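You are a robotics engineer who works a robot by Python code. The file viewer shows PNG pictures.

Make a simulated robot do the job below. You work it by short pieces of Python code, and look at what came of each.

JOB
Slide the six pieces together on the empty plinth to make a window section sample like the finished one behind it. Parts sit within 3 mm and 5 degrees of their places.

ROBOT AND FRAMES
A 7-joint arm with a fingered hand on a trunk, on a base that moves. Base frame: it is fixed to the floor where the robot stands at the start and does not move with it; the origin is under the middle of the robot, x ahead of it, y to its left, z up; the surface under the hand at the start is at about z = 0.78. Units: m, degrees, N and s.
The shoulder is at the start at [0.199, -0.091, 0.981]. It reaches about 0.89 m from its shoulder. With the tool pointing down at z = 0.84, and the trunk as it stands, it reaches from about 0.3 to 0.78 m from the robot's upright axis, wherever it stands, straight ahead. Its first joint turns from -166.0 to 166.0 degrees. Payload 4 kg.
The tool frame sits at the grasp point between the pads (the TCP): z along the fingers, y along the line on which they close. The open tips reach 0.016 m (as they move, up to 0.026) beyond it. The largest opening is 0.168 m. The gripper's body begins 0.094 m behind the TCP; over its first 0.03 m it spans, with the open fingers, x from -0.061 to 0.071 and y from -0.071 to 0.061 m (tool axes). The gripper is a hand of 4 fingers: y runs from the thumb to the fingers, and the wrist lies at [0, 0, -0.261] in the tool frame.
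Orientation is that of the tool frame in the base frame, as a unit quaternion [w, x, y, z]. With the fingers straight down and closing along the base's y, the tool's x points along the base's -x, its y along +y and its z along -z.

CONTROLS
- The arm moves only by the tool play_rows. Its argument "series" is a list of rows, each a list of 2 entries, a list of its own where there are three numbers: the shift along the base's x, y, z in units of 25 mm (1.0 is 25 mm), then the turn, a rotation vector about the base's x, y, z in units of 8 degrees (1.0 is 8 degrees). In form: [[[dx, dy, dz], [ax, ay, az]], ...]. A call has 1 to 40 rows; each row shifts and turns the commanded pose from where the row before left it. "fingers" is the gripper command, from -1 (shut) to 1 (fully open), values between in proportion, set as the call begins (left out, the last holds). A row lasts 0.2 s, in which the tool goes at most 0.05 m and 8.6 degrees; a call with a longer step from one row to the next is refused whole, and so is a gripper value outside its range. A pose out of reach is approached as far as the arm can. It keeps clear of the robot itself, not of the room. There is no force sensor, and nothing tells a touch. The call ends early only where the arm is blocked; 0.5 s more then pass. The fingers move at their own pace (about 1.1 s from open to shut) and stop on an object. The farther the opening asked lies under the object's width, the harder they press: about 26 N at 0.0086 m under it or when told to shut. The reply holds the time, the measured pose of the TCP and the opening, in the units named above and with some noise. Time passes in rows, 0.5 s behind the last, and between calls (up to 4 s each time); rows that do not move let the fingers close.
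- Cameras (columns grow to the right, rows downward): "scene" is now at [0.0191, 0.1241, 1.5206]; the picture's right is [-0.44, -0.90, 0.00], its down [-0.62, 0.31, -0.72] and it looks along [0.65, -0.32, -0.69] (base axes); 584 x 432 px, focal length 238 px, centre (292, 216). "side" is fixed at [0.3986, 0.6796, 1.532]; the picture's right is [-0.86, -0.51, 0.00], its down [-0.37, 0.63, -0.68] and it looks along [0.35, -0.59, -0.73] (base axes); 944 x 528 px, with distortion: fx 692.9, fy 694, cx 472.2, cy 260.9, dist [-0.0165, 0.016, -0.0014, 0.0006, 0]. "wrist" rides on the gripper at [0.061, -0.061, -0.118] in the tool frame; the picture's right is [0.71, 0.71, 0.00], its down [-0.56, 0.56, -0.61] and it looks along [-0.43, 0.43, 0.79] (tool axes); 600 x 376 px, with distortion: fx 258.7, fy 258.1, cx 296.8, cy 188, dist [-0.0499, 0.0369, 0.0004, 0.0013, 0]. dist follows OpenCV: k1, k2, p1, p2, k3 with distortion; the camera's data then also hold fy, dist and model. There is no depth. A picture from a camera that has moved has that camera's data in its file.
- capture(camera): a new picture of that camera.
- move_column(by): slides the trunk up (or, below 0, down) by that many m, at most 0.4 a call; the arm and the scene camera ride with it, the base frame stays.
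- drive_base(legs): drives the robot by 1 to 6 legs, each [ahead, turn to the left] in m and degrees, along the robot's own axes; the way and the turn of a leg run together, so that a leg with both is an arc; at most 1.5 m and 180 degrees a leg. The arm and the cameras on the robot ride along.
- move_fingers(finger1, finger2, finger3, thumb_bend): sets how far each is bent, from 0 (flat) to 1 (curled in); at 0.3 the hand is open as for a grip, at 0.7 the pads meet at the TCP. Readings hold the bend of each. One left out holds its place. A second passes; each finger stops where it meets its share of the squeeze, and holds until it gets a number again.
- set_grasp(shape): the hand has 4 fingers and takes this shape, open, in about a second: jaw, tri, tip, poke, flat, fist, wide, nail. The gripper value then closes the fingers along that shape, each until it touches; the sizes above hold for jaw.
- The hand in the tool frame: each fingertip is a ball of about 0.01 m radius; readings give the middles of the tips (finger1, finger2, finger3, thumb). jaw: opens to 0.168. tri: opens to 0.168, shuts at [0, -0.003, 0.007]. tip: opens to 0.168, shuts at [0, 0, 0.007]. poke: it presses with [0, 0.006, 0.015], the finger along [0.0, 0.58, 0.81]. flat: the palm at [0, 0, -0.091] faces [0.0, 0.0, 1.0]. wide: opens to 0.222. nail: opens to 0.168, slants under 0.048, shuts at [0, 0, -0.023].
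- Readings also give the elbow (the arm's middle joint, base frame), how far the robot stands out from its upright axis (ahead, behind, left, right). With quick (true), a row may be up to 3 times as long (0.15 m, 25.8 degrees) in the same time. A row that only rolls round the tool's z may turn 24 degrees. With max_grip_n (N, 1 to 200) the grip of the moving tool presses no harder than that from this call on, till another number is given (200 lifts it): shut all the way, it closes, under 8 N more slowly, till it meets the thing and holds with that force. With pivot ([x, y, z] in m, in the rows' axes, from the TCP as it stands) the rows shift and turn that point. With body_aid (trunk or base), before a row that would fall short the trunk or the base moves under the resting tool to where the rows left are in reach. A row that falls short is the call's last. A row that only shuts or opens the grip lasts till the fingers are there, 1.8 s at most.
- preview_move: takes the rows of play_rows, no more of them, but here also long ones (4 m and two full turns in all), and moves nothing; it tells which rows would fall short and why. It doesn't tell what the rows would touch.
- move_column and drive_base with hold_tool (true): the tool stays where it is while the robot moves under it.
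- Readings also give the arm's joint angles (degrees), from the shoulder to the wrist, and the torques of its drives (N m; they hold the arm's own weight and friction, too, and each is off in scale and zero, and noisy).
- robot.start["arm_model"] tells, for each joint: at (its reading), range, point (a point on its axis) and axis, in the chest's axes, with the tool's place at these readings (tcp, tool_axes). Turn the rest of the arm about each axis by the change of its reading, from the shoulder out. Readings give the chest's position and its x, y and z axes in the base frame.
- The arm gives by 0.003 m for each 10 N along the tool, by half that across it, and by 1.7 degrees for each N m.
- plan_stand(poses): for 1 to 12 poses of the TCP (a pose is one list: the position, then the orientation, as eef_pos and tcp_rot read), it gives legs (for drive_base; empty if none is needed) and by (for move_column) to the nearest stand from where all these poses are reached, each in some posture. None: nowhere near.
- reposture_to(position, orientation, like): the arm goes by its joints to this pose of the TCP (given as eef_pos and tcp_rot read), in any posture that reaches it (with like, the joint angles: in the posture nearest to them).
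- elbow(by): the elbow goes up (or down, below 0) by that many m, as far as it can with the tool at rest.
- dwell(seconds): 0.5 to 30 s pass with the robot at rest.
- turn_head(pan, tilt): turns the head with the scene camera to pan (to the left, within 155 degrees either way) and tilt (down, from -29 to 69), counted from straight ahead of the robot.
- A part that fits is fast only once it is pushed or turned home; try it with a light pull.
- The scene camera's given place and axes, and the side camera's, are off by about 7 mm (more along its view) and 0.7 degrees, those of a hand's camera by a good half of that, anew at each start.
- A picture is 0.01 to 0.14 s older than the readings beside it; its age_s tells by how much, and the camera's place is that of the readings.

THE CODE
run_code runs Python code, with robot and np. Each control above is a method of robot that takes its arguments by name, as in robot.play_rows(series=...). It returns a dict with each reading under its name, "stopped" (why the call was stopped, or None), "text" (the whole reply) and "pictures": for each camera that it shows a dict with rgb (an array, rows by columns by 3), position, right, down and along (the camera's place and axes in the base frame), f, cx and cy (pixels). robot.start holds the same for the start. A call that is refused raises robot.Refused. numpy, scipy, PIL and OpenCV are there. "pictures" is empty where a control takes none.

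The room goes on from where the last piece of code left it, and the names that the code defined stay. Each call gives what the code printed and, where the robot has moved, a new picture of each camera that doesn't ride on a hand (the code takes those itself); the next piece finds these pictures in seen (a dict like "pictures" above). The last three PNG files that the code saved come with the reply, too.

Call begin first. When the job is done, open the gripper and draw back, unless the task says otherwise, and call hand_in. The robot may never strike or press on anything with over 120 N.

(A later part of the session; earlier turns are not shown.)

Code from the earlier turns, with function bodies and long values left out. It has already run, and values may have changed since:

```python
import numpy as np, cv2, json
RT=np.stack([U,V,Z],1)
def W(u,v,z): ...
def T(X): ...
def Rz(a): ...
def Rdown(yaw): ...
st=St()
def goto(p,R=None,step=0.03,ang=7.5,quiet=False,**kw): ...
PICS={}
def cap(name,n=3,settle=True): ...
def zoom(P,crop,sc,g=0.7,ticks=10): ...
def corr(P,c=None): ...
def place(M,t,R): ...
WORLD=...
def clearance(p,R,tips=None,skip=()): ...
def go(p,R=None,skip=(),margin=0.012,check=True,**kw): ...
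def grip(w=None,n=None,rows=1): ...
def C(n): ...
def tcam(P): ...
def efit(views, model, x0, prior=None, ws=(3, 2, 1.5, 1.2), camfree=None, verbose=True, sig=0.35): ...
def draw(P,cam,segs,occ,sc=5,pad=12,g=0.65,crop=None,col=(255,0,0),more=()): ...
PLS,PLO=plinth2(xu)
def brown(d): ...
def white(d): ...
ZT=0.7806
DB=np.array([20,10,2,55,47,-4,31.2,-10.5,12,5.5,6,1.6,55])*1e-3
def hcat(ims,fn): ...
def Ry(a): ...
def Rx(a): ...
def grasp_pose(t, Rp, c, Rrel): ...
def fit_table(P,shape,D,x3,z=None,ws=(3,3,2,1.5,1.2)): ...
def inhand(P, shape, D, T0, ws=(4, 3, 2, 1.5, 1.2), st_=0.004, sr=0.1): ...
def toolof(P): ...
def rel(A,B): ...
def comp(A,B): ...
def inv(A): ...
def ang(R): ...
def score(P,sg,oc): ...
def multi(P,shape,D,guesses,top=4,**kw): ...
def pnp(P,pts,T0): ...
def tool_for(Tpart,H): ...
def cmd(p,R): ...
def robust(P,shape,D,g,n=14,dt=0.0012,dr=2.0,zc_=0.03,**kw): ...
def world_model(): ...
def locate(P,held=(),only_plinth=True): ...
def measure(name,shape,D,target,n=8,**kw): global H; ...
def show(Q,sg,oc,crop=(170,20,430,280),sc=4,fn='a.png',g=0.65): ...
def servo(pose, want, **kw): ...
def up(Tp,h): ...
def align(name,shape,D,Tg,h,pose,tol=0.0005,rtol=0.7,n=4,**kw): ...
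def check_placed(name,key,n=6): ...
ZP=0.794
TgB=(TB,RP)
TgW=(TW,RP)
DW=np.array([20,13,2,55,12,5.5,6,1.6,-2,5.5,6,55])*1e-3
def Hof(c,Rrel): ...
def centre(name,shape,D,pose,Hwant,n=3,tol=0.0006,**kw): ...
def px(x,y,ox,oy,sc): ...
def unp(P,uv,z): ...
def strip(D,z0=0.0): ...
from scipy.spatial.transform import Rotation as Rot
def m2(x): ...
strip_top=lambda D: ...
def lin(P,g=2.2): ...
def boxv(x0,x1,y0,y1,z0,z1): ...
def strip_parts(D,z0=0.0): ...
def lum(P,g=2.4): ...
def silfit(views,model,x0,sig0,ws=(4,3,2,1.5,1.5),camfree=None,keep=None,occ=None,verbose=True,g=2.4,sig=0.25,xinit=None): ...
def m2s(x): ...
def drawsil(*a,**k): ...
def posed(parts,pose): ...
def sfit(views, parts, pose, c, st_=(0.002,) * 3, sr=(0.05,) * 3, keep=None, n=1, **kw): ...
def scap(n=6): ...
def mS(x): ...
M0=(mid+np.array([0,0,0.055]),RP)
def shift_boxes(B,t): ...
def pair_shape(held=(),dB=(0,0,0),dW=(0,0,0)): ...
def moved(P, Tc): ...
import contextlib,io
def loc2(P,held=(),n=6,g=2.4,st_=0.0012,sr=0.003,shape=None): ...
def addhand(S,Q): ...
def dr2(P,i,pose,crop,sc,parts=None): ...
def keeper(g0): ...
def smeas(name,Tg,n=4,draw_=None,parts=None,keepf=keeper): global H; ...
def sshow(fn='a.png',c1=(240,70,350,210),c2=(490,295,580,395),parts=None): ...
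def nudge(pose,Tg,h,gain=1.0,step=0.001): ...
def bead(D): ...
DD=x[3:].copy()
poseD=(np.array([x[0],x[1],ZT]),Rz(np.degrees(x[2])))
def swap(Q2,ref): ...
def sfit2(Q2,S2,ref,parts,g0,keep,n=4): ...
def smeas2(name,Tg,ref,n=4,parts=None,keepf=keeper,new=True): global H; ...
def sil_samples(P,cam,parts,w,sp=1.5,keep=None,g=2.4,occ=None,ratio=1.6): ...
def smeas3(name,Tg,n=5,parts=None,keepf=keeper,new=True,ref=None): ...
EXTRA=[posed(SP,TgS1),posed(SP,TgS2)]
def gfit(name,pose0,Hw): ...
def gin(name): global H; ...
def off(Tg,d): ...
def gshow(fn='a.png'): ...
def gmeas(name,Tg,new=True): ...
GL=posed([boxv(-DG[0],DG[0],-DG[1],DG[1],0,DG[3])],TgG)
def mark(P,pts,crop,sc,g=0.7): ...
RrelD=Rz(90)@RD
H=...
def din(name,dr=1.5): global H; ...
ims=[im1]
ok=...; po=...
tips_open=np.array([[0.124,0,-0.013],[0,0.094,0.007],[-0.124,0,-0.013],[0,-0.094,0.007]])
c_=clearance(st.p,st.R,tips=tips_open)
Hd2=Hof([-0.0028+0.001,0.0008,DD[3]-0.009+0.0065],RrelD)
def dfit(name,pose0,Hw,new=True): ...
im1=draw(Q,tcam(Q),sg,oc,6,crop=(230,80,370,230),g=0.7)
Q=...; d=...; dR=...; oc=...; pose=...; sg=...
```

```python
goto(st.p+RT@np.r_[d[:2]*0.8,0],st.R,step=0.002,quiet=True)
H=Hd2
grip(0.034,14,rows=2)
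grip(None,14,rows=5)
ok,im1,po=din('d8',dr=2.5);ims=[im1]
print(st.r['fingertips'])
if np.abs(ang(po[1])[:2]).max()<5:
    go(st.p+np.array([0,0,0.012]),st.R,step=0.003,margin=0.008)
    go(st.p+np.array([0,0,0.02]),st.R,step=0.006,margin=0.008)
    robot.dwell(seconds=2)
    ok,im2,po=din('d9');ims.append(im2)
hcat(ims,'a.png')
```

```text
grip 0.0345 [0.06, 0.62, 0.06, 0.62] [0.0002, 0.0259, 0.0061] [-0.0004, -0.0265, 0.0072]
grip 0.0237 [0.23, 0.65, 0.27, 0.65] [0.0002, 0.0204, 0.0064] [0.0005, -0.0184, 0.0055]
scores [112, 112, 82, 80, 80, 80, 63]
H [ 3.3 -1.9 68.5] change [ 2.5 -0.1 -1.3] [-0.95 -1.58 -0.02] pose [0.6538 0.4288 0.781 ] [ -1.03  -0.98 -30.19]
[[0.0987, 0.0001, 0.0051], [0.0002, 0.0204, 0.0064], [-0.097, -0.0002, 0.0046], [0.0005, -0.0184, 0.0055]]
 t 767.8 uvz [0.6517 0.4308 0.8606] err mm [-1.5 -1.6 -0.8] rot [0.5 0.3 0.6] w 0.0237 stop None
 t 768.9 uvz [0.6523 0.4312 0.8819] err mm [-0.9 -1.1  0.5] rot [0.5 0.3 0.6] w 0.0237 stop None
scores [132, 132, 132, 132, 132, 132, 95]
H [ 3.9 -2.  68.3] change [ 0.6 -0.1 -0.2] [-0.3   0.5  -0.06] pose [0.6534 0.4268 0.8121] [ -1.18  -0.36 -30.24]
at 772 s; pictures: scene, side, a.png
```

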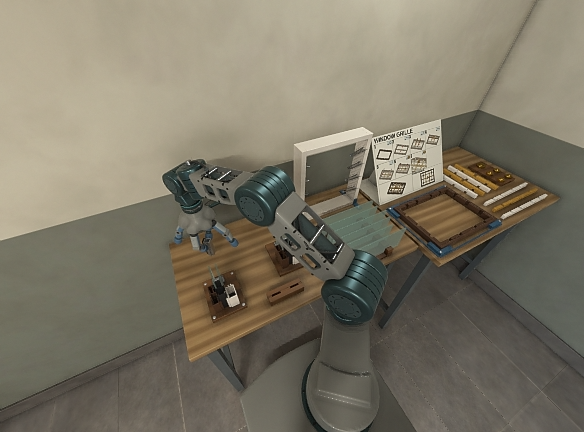

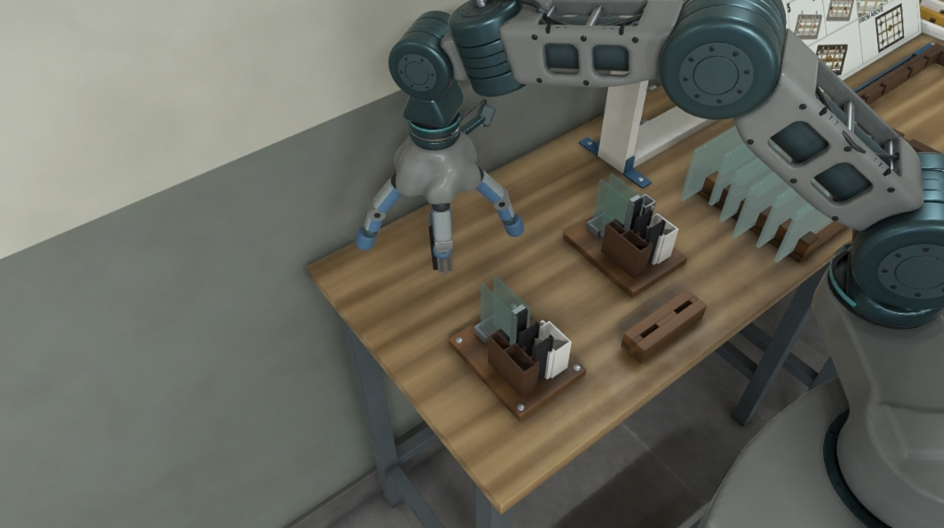

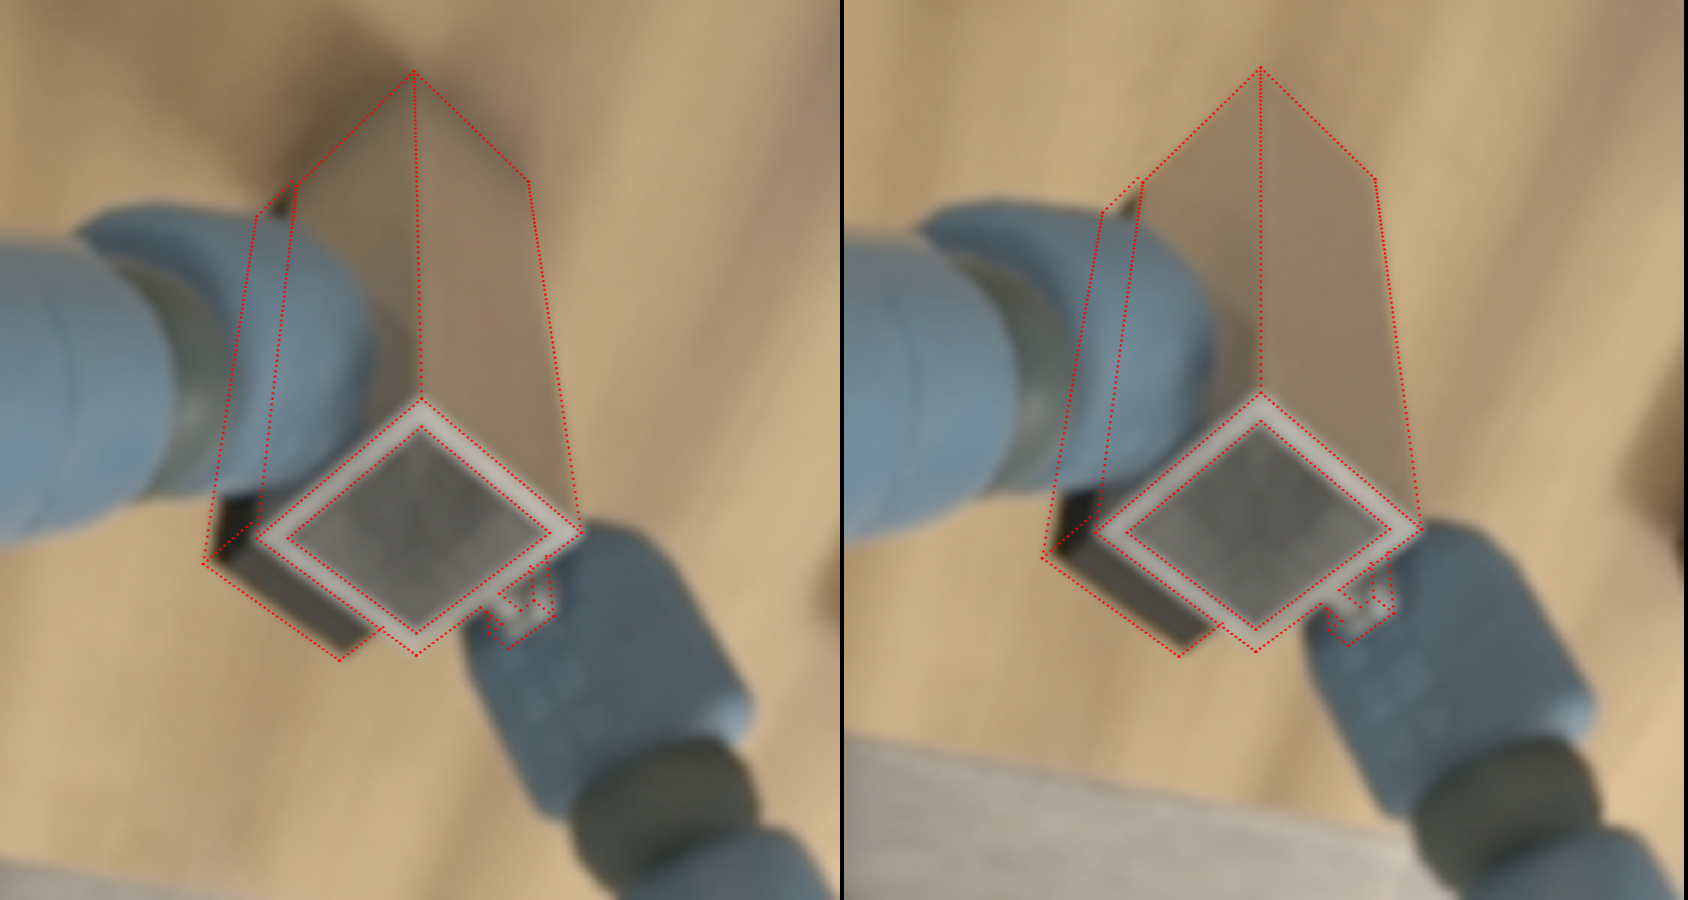

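```python
def refit_dims(names,shape,D,poses,sig):
    out=[]
    for nm,po_ in zip(names,poses):
        L=lin(C(nm),2.4)
        with contextlib.redirect_stdout(io.StringIO()):
            po_,_,_=robust(L,shape,D,po_,n=10)
        def m(x):
            E,B=shape(x[6:]);R=po_[1]@Rot.from_rotvec(x[3:6]).as_matrix();t=po_[0]+x[:3]
            return place(E,t,R),[(t,R,B)]
        x0=np.r_[np.zeros(6),D]
        x=efit([L],m,x0,(x0,np.r_[[0.001]*3,[0.01]*3,sig]),ws=(1.5,1.2,1.2),verbose=False)
        print(nm,np.round(x[6:]*1000,2))
sW=np.full(len(DW),1e-6);sW[8:11]=0.001
refit_dims(['w_low','w_c','w_rel'],white,DW,[(np.array([0.7335,0.2932,ZT]),Rz(-133.3)),(np.array([0.658,0.4384,ZT]),Rz(-36.3)),TgW],sW)
sD=np.full(len(DD),1e-6);sD[[4,5,6,7,8,11]]=0.0007
refit_dims(['d1','d7','d9'],bead,DD,[poseD,pose,po],sD)
TgD=comp(TgW,(np.array([0.03655,-0.00278,0]),np.eye(3)))
print(TgD[0])
go(W(0.65,0.425,0.935),st.R,step=0.01)
p,R=cmd(*tool_for((np.array([0.60,0.365,ZP+0.072]),Rz(-12)),H))
go(p,R,step=0.01,ang=4)
p,R=cmd(*tool_for(off(TgD,(0.004,-0.03,0.072)),H))
go(p,R,step=0.008,ang=4)
print(st.r['joint angles'])
ok,im,po=din('d10')
hcat([im],'a.png')
```

```text
w_low [20.   13.    2.   55.   12.    5.5   6.    1.6  -2.08  5.44  5.98 55.  ]
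w_c [20.   13.    2.   55.   12.    5.5   6.    1.6  -1.91  5.48  6.09 55.  ]
w_rel [20.   13.    2.   55.   12.    5.5   6.    1.6  -1.99  5.47  6.02 55.  ]
d1 [10.16 10.46  2.   72.32  1.2   2.79  3.32  2.79  0.72 -6.29 11.    6.44 70.82]
d7 [10.16 10.46  2.   72.32  1.27  3.13  3.19  2.7   0.59 -6.29 11.    6.25 70.82]
d9 [10.16 10.46  2.   72.32  1.2   2.92  2.88  2.75  0.78 -6.29 11.    6.27 70.82]
[0.4911 0.4057 0.794 ]
 t 773.1 uvz [0.6479 0.424  0.9344] err mm [-2.1 -1.  -0.6] rot [0.5 0.3 0.6] w 0.0238 stop None
 t 775.2 uvz [0.5977 0.3664 0.933 ] err mm [-1.7 -0.2 -0.8] rot [0.1 0.3 0.6] w 0.0238 stop None
 t 778.5 uvz [0.492  0.3765 0.9333] err mm [-1.8 -0.6 -0.5] rot [-0.   0.4  0.6] w 0.0238 stop None
[59.9, -97.3, 22.3, 94.6, -4.6, 63.6, -139.1]
scores [122, 122, 122, 122, 122, 122, 122]
H [ 4.  -1.9 68.1] change [ 0.1  0.2 -0.1] [-0.16  0.3   0.  ] pose [0.4939 0.3746 0.8641] [-0.17  1.02  0.11]
at 779 s; pictures: scene, side, a.png
```

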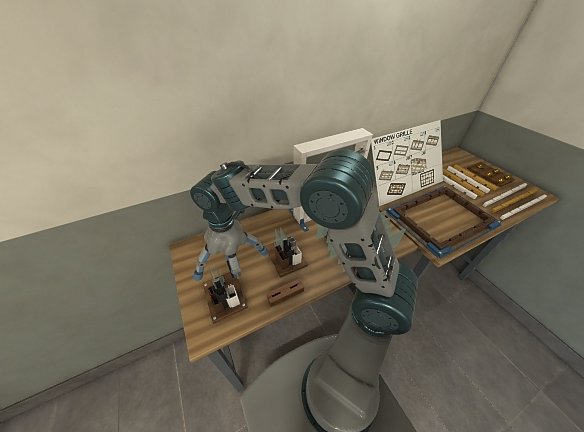

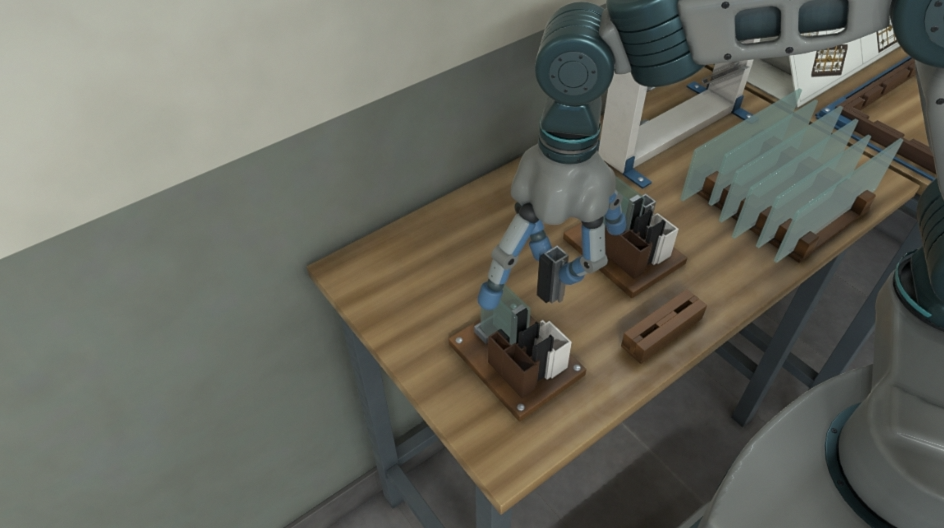

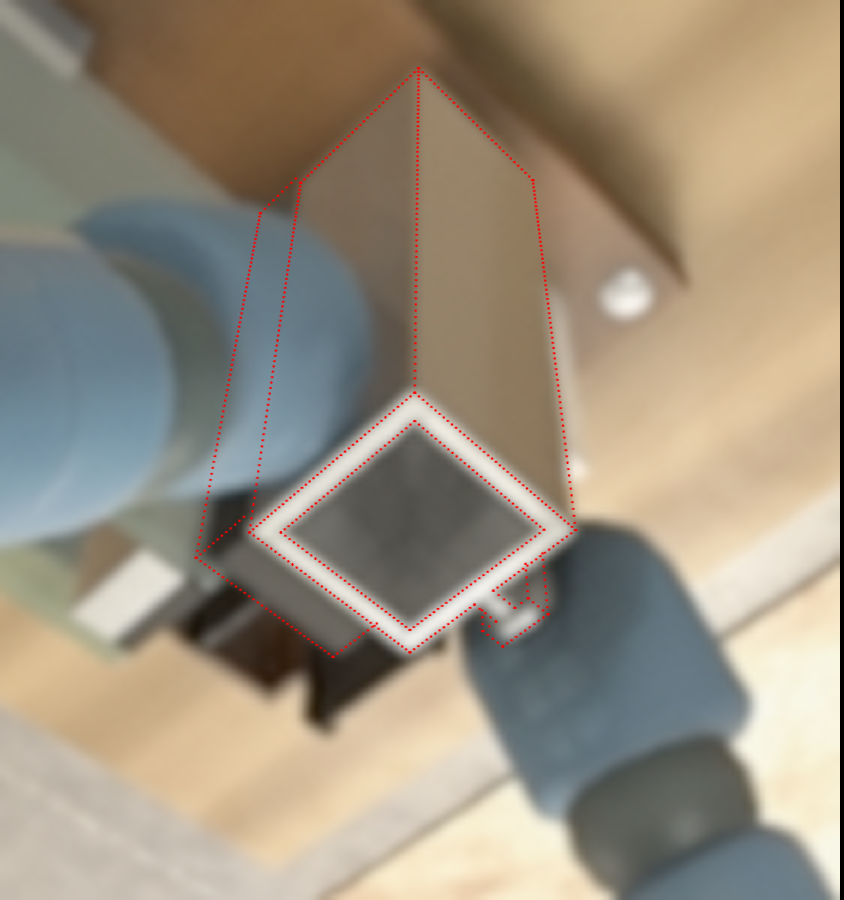

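```python
DD[8]=0.0007;DD[11]=0.0063
TgD=comp(TgW,(np.array([0.03655,-0.0027,0]),np.eye(3)))
ws_,wo=world_model()
print(np.array(PLS).shape if not isinstance(PLS,tuple) else [np.shape(a) for a in PLS], len(ws_), [(np.round(o[0],4),len(o[2])) for o in wo])
p,R=cmd(*tool_for(off(TgD,(0.0005,-0.005,0.064)),H))
print({k:round(float(v),3) for k,v in clearance(p,R).items() if v<0.05})
go(p,R,step=0.004,margin=0.005)
P=cap('d11',5);PICS['d11_side']=scap(5)
hcat([zoom(P,(200,20,400,240),4.5,g=0.7),zoom(PICS['d11_side'],(490,250,590,370),8.2,g=0.6)],'a.png')
```

```text
(74, 2, 3) 209 [(array([0.489 , 0.4326, 0.7926]), 12), (array([0.4543, 0.4597, 0.794 ]), 17), (array([0.4545, 0.4085, 0.794 ]), 16)]
{'s1': 0.044, 's2': 0.038, 'glassP': 0.024}
 t 780.9 uvz [0.4896 0.4021 0.924 ] err mm [-0.6 -0.1 -1.6] rot [-0.3  0.2  0.8] w 0.0238 stop None
at 782 s; pictures: scene, side, a.png
```

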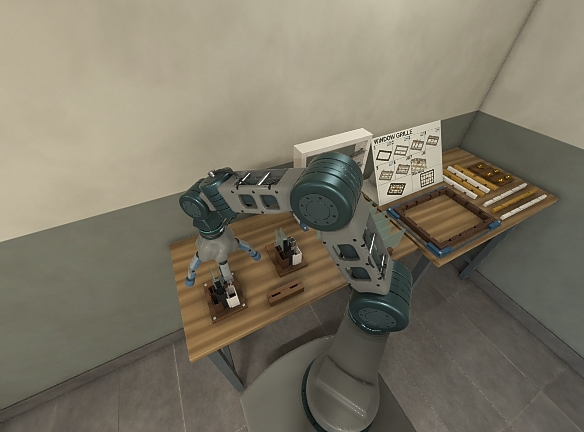

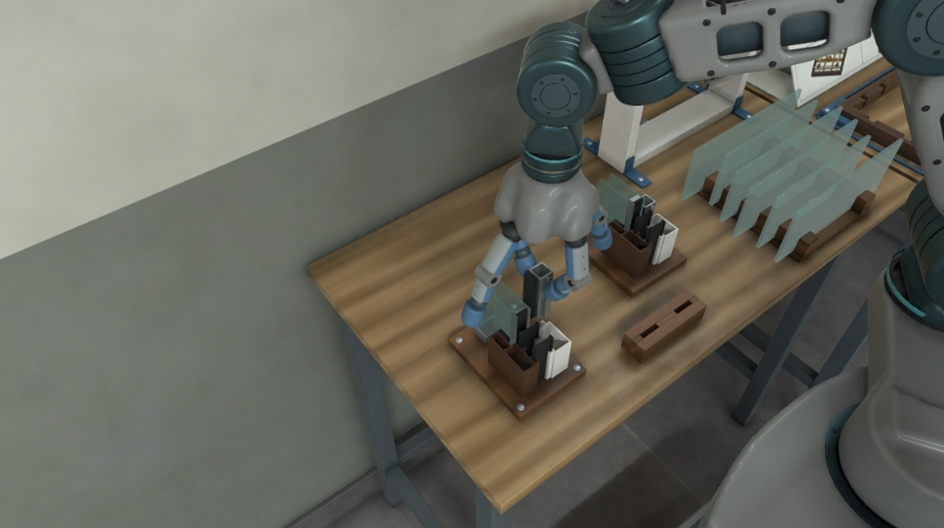

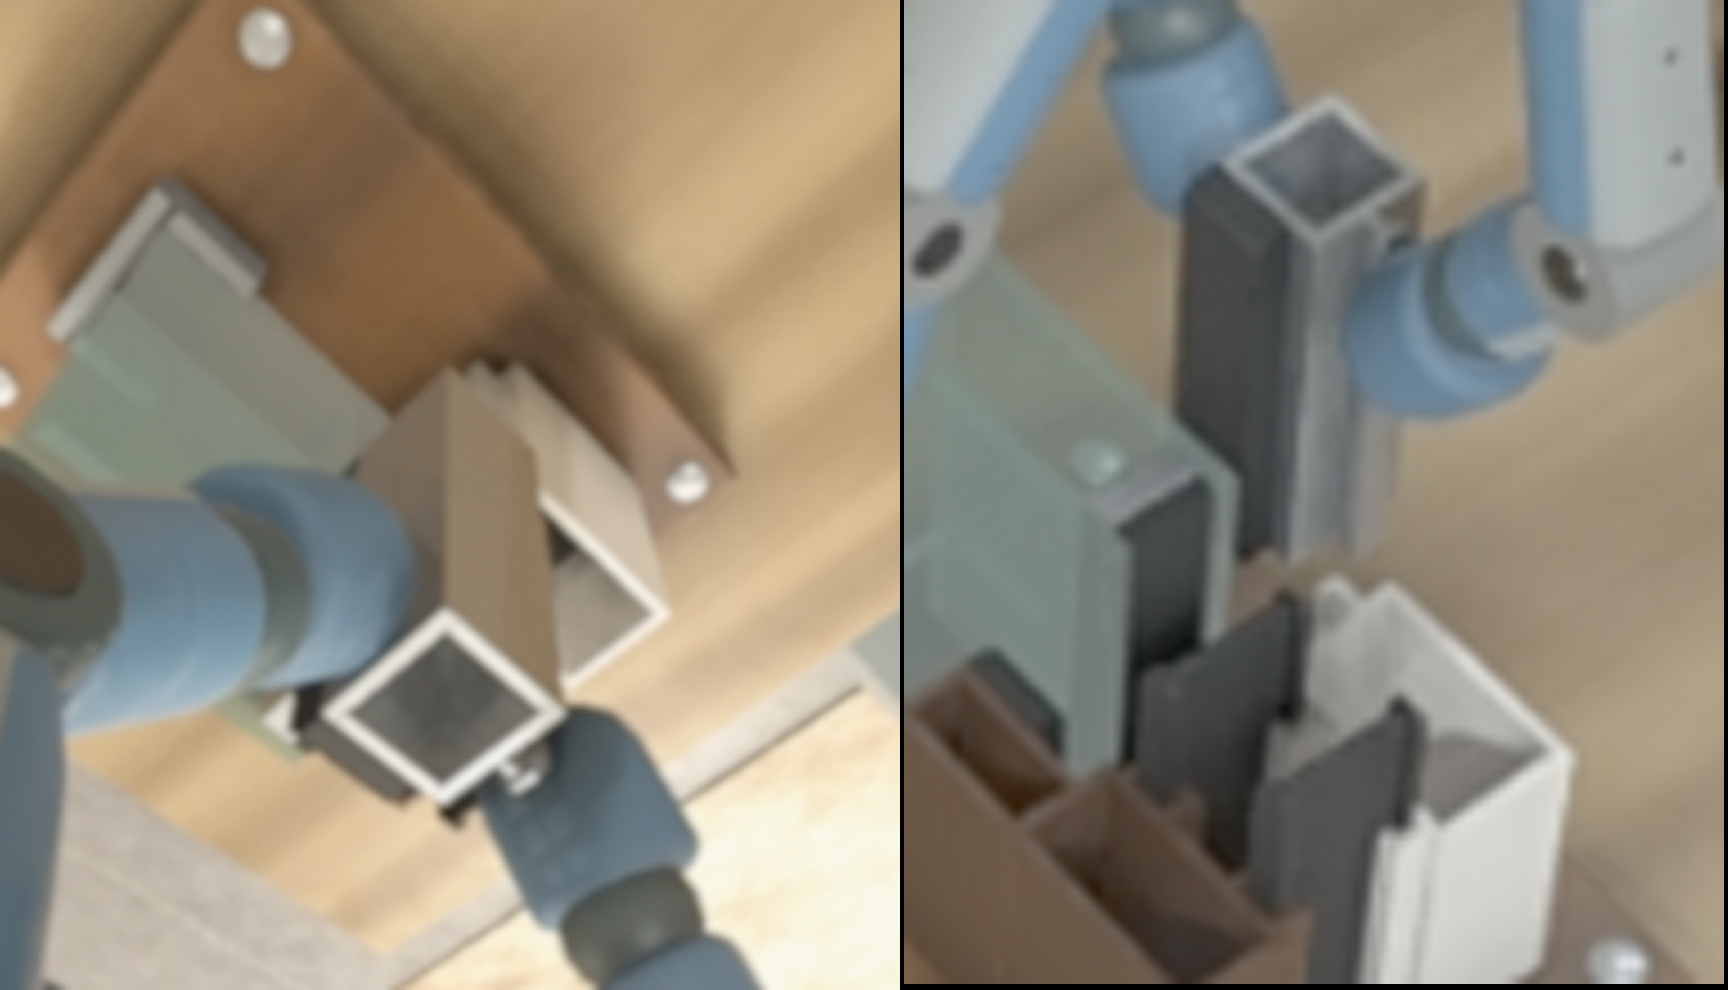

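```python
PL_M=(np.array(PLS)-M0[0])@M0[1]
# leave out the far edge of the plinth, which my model has wrong
far=PL_M[:,:,0].min(1)>0.1
PL_M=PL_M[~far]
tpl=rel(M0,(wo[0][0],wo[0][1]))[0]
def asm_shape(held):
    f0=pair_shape(held)
    def f(D):
        E,B=f0(D)
        return np.concatenate([E,PL_M]),list(B)+shift_boxes(wo[0][2],tpl)
    return f
def bead_parts():
    return [boxv(*b) for b in bead(DD)[1]]+[boxv(-DD[0],DD[0],-DD[1],DD[1],0,DD[3])]
def bead_occ(g0):
    def f(D):
        E,B=bead(D);B=list(B)
        allp=EXTRA[0]+EXTRA[1]+GL+[V for sh,D_,Tg in ((white,DW,TgW),(brown,DB,TgB)) for V in posed([boxv(*b) for b in sh(D_)[1]],Tg)]
        for V in allp:
            L=(V-g0[0])@g0[1];lo=L.min(0);hi=L.max(0);B.append((lo[0],hi[0],lo[1],hi[1],lo[2],hi[2]))
        return E,B
    return f
def dmeas(name,new=True,upd=True):
    global H
    if new: cap(name,5);PICS[name+'_side']=scap(5)
    P=PICS[name];S=PICS[name+'_side'];Q=corr(P)
    g0=comp(toolof(Q),H);held=EXTRA+[GL,posed(bead_parts(),g0)]
    Q2=loc2(Q,shape=asm_shape(held),n=6,g=2.0);tp=toolof(Q2);g0=comp(tp,H)
    S2=loc2(addhand(S,Q2),shape=asm_shape(held),n=4,g=2.0)
    e0=rel(TgD,g0);print('  predicted',np.round(e0[0]*1000,2),ang(e0[1]))
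    sh=bead_occ(g0);LQ,LS=lin(Q2),lin(S2,2.0)
    with contextlib.redirect_stdout(io.StringIO()):
        p1,sg,oc=robust(LQ,sh,DD,g0,n=5,dt=0.0006,dr=0.7,zc_=0.06)
        po,sg,oc=inhand([LQ,LS],sh,DD,p1,ws=(1.5,1.2,1.2),st_=0.001,sr=0.01)
    e1=rel(TgD,p1);print('  wrist only',np.round(e1[0]*1000,2),ang(e1[1]))
    e=rel(TgD,po);print('H',np.round(rel(tp,po)[0]*1000,1),'| part - target',np.round(e[0]*1000,2),ang(e[1]))
    if upd: H=rel(tp,po)
    dmeas.last=(Q2,S2,po,sg,oc,held);return po
def dshow(fn='a.png',c2=(505,255,585,365)):
    Q2,S2,po,sg,oc,held=dmeas.last
    E,B=asm_shape(held[:-1])(None);w_=place(E,*M0);o_=[(M0[0],M0[1],B),(po[0],po[1],bead(DD)[1]+[(-DD[0],DD[0],-DD[1],DD[1],0,DD[3]-0.002)])]
    hcat([draw(Q2,tcam(Q2),sg,o_,7,crop=(245,70,385,225),g=0.7,more=[(w_,(0,255,0))]),draw(S2,tcam(S2),sg,o_,10,crop=c2,g=0.6,more=[(w_,(0,255,0))])],fn)
pose=dmeas('d11',new=False);dshow()
```

```text
loc2 score 182.27534851729342 shift [ 0.36 -0.14  0.57] [ 0.11 -0.01  0.09]
loc2 score 148.38601485290434 shift [-5.17  4.91  8.53] [-0.02  0.06  0.3 ]
  predicted [ 0.55 -6.06 62.84] [-0.5   0.56  0.09]
  wrist only [ 0.42 -6.1  62.64] [-0.6   0.6   0.24]
H [ 4.2 -2.  67.8] | part - target [ 0.73 -6.28 63.2 ] [-0.49  0.61  0.13]
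at 782 s; pictures: a.png
```

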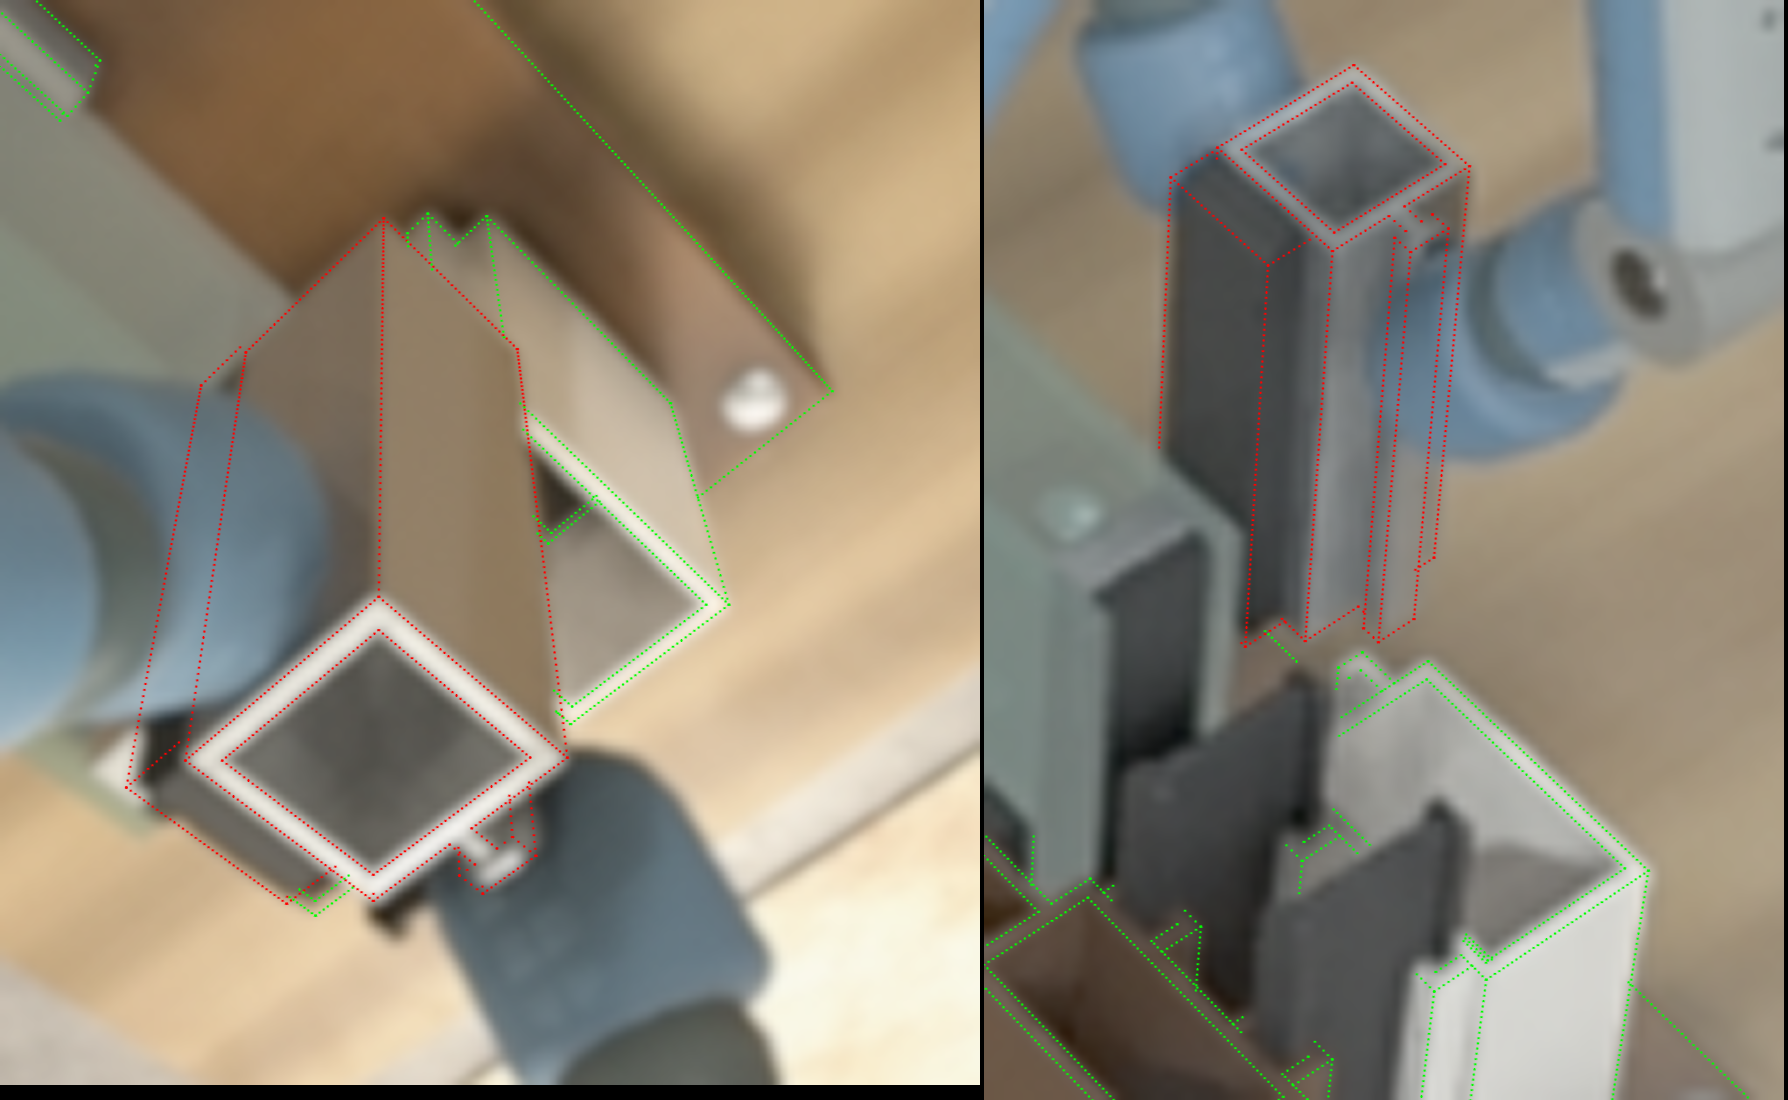

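```python
def dmeas(name,new=True,upd=True):
    global H
    if new: cap(name,5);PICS[name+'_side']=scap(5)
    P=PICS[name];S=PICS[name+'_side'];Q=corr(P)
    g0=comp(toolof(Q),H);held=EXTRA+[GL,posed(bead_parts(),g0)]
    Q2=loc2(Q,shape=asm_shape(held),n=6,g=2.0);tp=toolof(Q2);g0=comp(tp,H)
    S2=loc2(addhand(S,Q2),held,n=4,g=2.0,st_=0.0005)
    e0=rel(TgD,g0);print('  predicted',np.round(e0[0]*1000,2),ang(e0[1]))
    sh=bead_occ(g0);LQ,LS=lin(Q2),lin(S2,2.0)
    with contextlib.redirect_stdout(io.StringIO()):
        p1,sg,oc=robust(LQ,sh,DD,g0,n=5,dt=0.0006,dr=0.7,zc_=0.06)
        po,sg,oc=inhand([LQ,LS],sh,DD,p1,ws=(1.5,1.2,1.2),st_=0.001,sr=0.01)
    e1=rel(TgD,p1);print('  wrist only',np.round(e1[0]*1000,2),ang(e1[1]))
    e=rel(TgD,po);print('H',np.round(rel(tp,po)[0]*1000,1),'| part - target',np.round(e[0]*1000,2),ang(e[1]))
    if upd: H=rel(tp,po)
    dmeas.last=(Q2,S2,po,sg,oc,held);return po
pose=dmeas('d11',new=False)
servo(pose,off(TgD,(0,-0.0015,0.060)),step=0.002)
pose=dmeas('d12')
nudge(pose,TgD,0.058,gain=0.9)
pose=dmeas('d13');dshow()
```

```text
loc2 score 182.1089700959366 shift [ 0.36 -0.14  0.56] [ 0.11 -0.01  0.09]
loc2 score 103.72102235463184 shift [-1.5   0.8   1.42] [ 0.12 -0.04 -0.08]
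  predicted [ 0.73 -6.28 63.2 ] [-0.49  0.61  0.13]
  wrist only [ 0.44 -6.11 62.66] [-0.6   0.6   0.24]
H [ 4.3 -2.2 67.6] | part - target [ 0.96 -6.33 63.39] [-0.49  0.58 -0.2 ]
loc2 score 203.2538553283542 shift [-0.67 -0.07  0.54] [ 0.16 -0.07  0.11]
loc2 score 101.29059202694603 shift [-0.73 -0.01  0.09] [ 0.09  0.03 -0.1 ]
  predicted [-0.15 -1.   60.03] [ 0.19 -0.23  0.28]
  wrist only [-0.73 -0.68 59.16] [ 0.1  -0.23  0.73]
H [ 4.2 -2.2 67.7] | part - target [-0.23 -0.89 59.91] [ 0.24 -0.23  0.31]
loc2 score 211.69736294553593 shift [-0.01 -1.23  0.35] [ 0.11 -0.07 -0.04]
loc2 score 102.11666124131689 shift [-0.93  0.2   0.45] [ 0.11 -0.01 -0.1 ]
  predicted [-0.   -0.48 57.82] [ 0.23 -0.14  0.33]
  wrist only [-0.46 -0.31 57.16] [ 0.09 -0.12  0.75]
H [ 4.2 -2.1 67.7] | part - target [-0.06 -0.48 57.81] [ 0.22 -0.1   0.43]
at 785 s; pictures: scene, side, a.png
```

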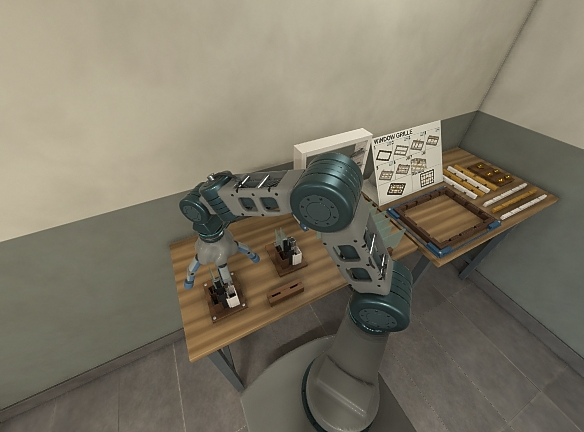

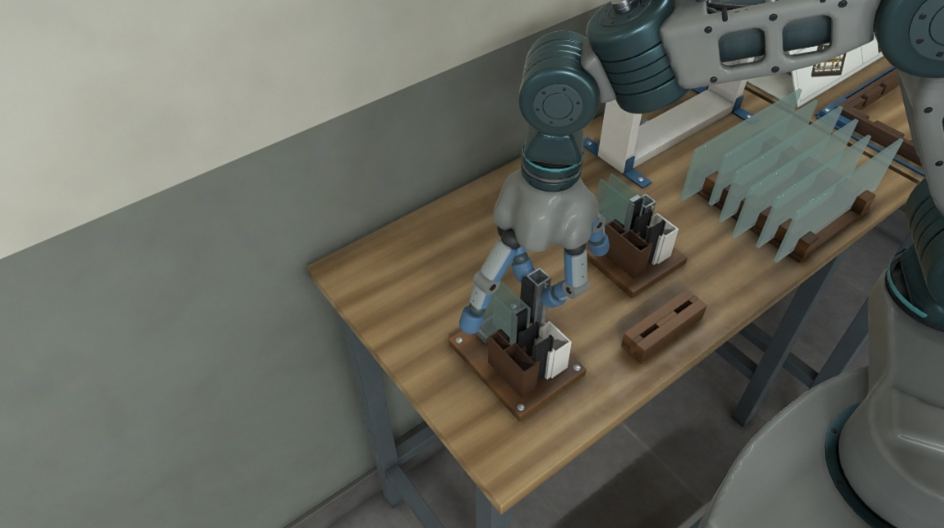

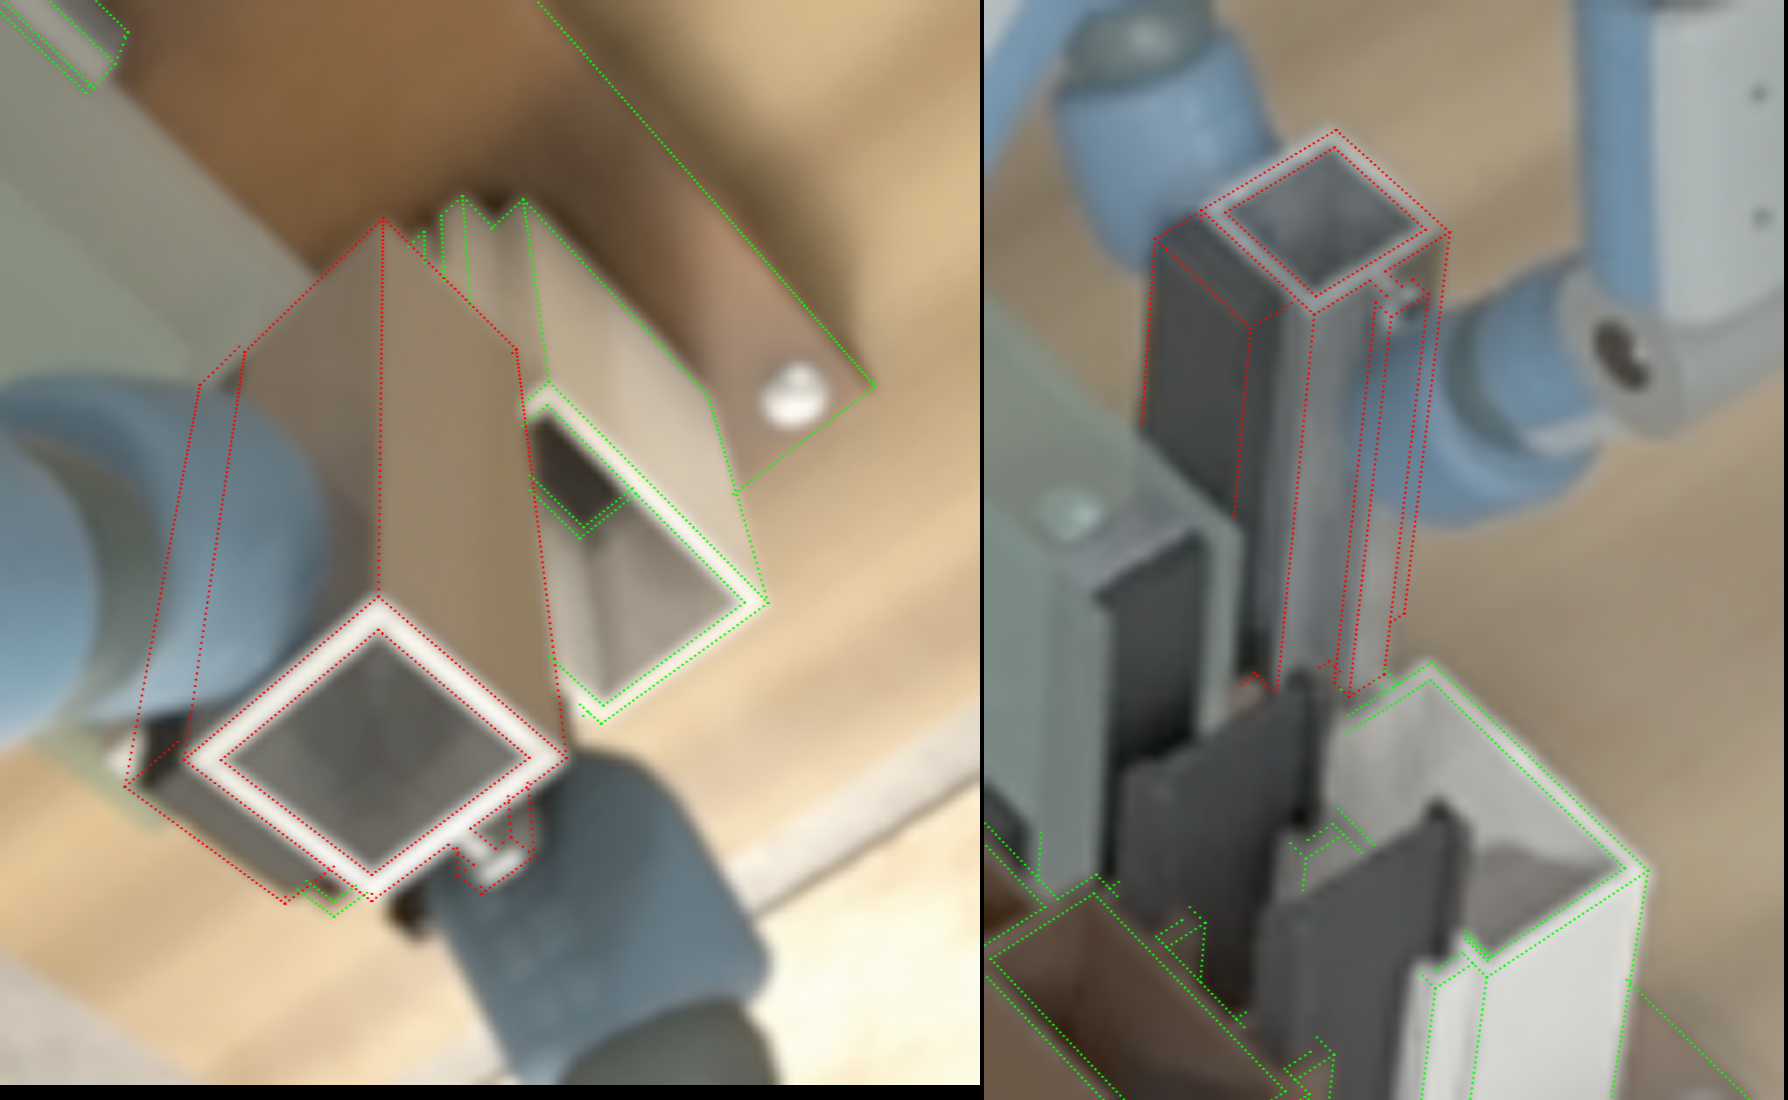

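```python
def ribe(po):
    return rel(TgD,po)[0]+rel(TgD,po)[1]@np.array([-0.0145,0,0])-np.array([-0.0145,0,0])
for i in range(4):
    e=ribe(pose)
    goto(st.p+RT@np.array([-e[0]+0.0001,-e[1],0.0568-e[2]]),st.R,step=0.001,quiet=True)
    pose=dmeas('d14');e=ribe(pose);print('rib',np.round(e*1000,2))
    if abs(e[0]-0.0001)<0.0004 and abs(e[1])<0.0003: break
dshow('a.png')
if abs(e[0]-0.0001)<0.0004 and abs(e[1])<0.0003:
    goto(st.p+np.array([0,0,-0.005]),st.R,step=0.001)
    pose=dmeas('d15');dshow('b.png')
```

```text
loc2 score 211.76102974749637 shift [-0.19 -1.39 -0.2 ] [ 0.17 -0.1   0.13]
loc2 score 102.26145249487945 shift [-0.53 -0.31 -0.42] [ 0.15 -0.02 -0.13]
  predicted [ 0.4   0.5  56.57] [ 0.18 -0.18  0.44]
  wrist only [-0.06  0.46 55.95] [-0.14 -0.15  0.83]
H [ 4.3 -2.1 67.8] | part - target [ 0.34  0.34 56.49] [-0.02 -0.19  0.47]
rib [ 0.34  0.22 56.44]
 t 787.4 uvz [0.4869 0.4069 0.9133] err mm [-2.1 -0.9 -1.1] rot [-0.1  0.   1.1] w 0.0238 stop None
loc2 score 217.99980531290188 shift [ 0.33 -2.19 -1.02] [ 0.01 -0.06  0.03]
loc2 score 100.51178873171199 shift [-0.77  0.04  0.13] [ 0.08  0.03 -0.1 ]
  predicted [ 0.33 -0.38 51.74] [ 0.04 -0.14  0.49]
  wrist only [ 0.15 -0.19 51.77] [ 0.2  -0.    0.67]
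H [ 4.1 -2.1 67.6] | part - target [ 0.35 -0.18 51.94] [ 0.27 -0.06  0.4 ]
at 788 s; pictures: scene, side, a.png, b.png
```

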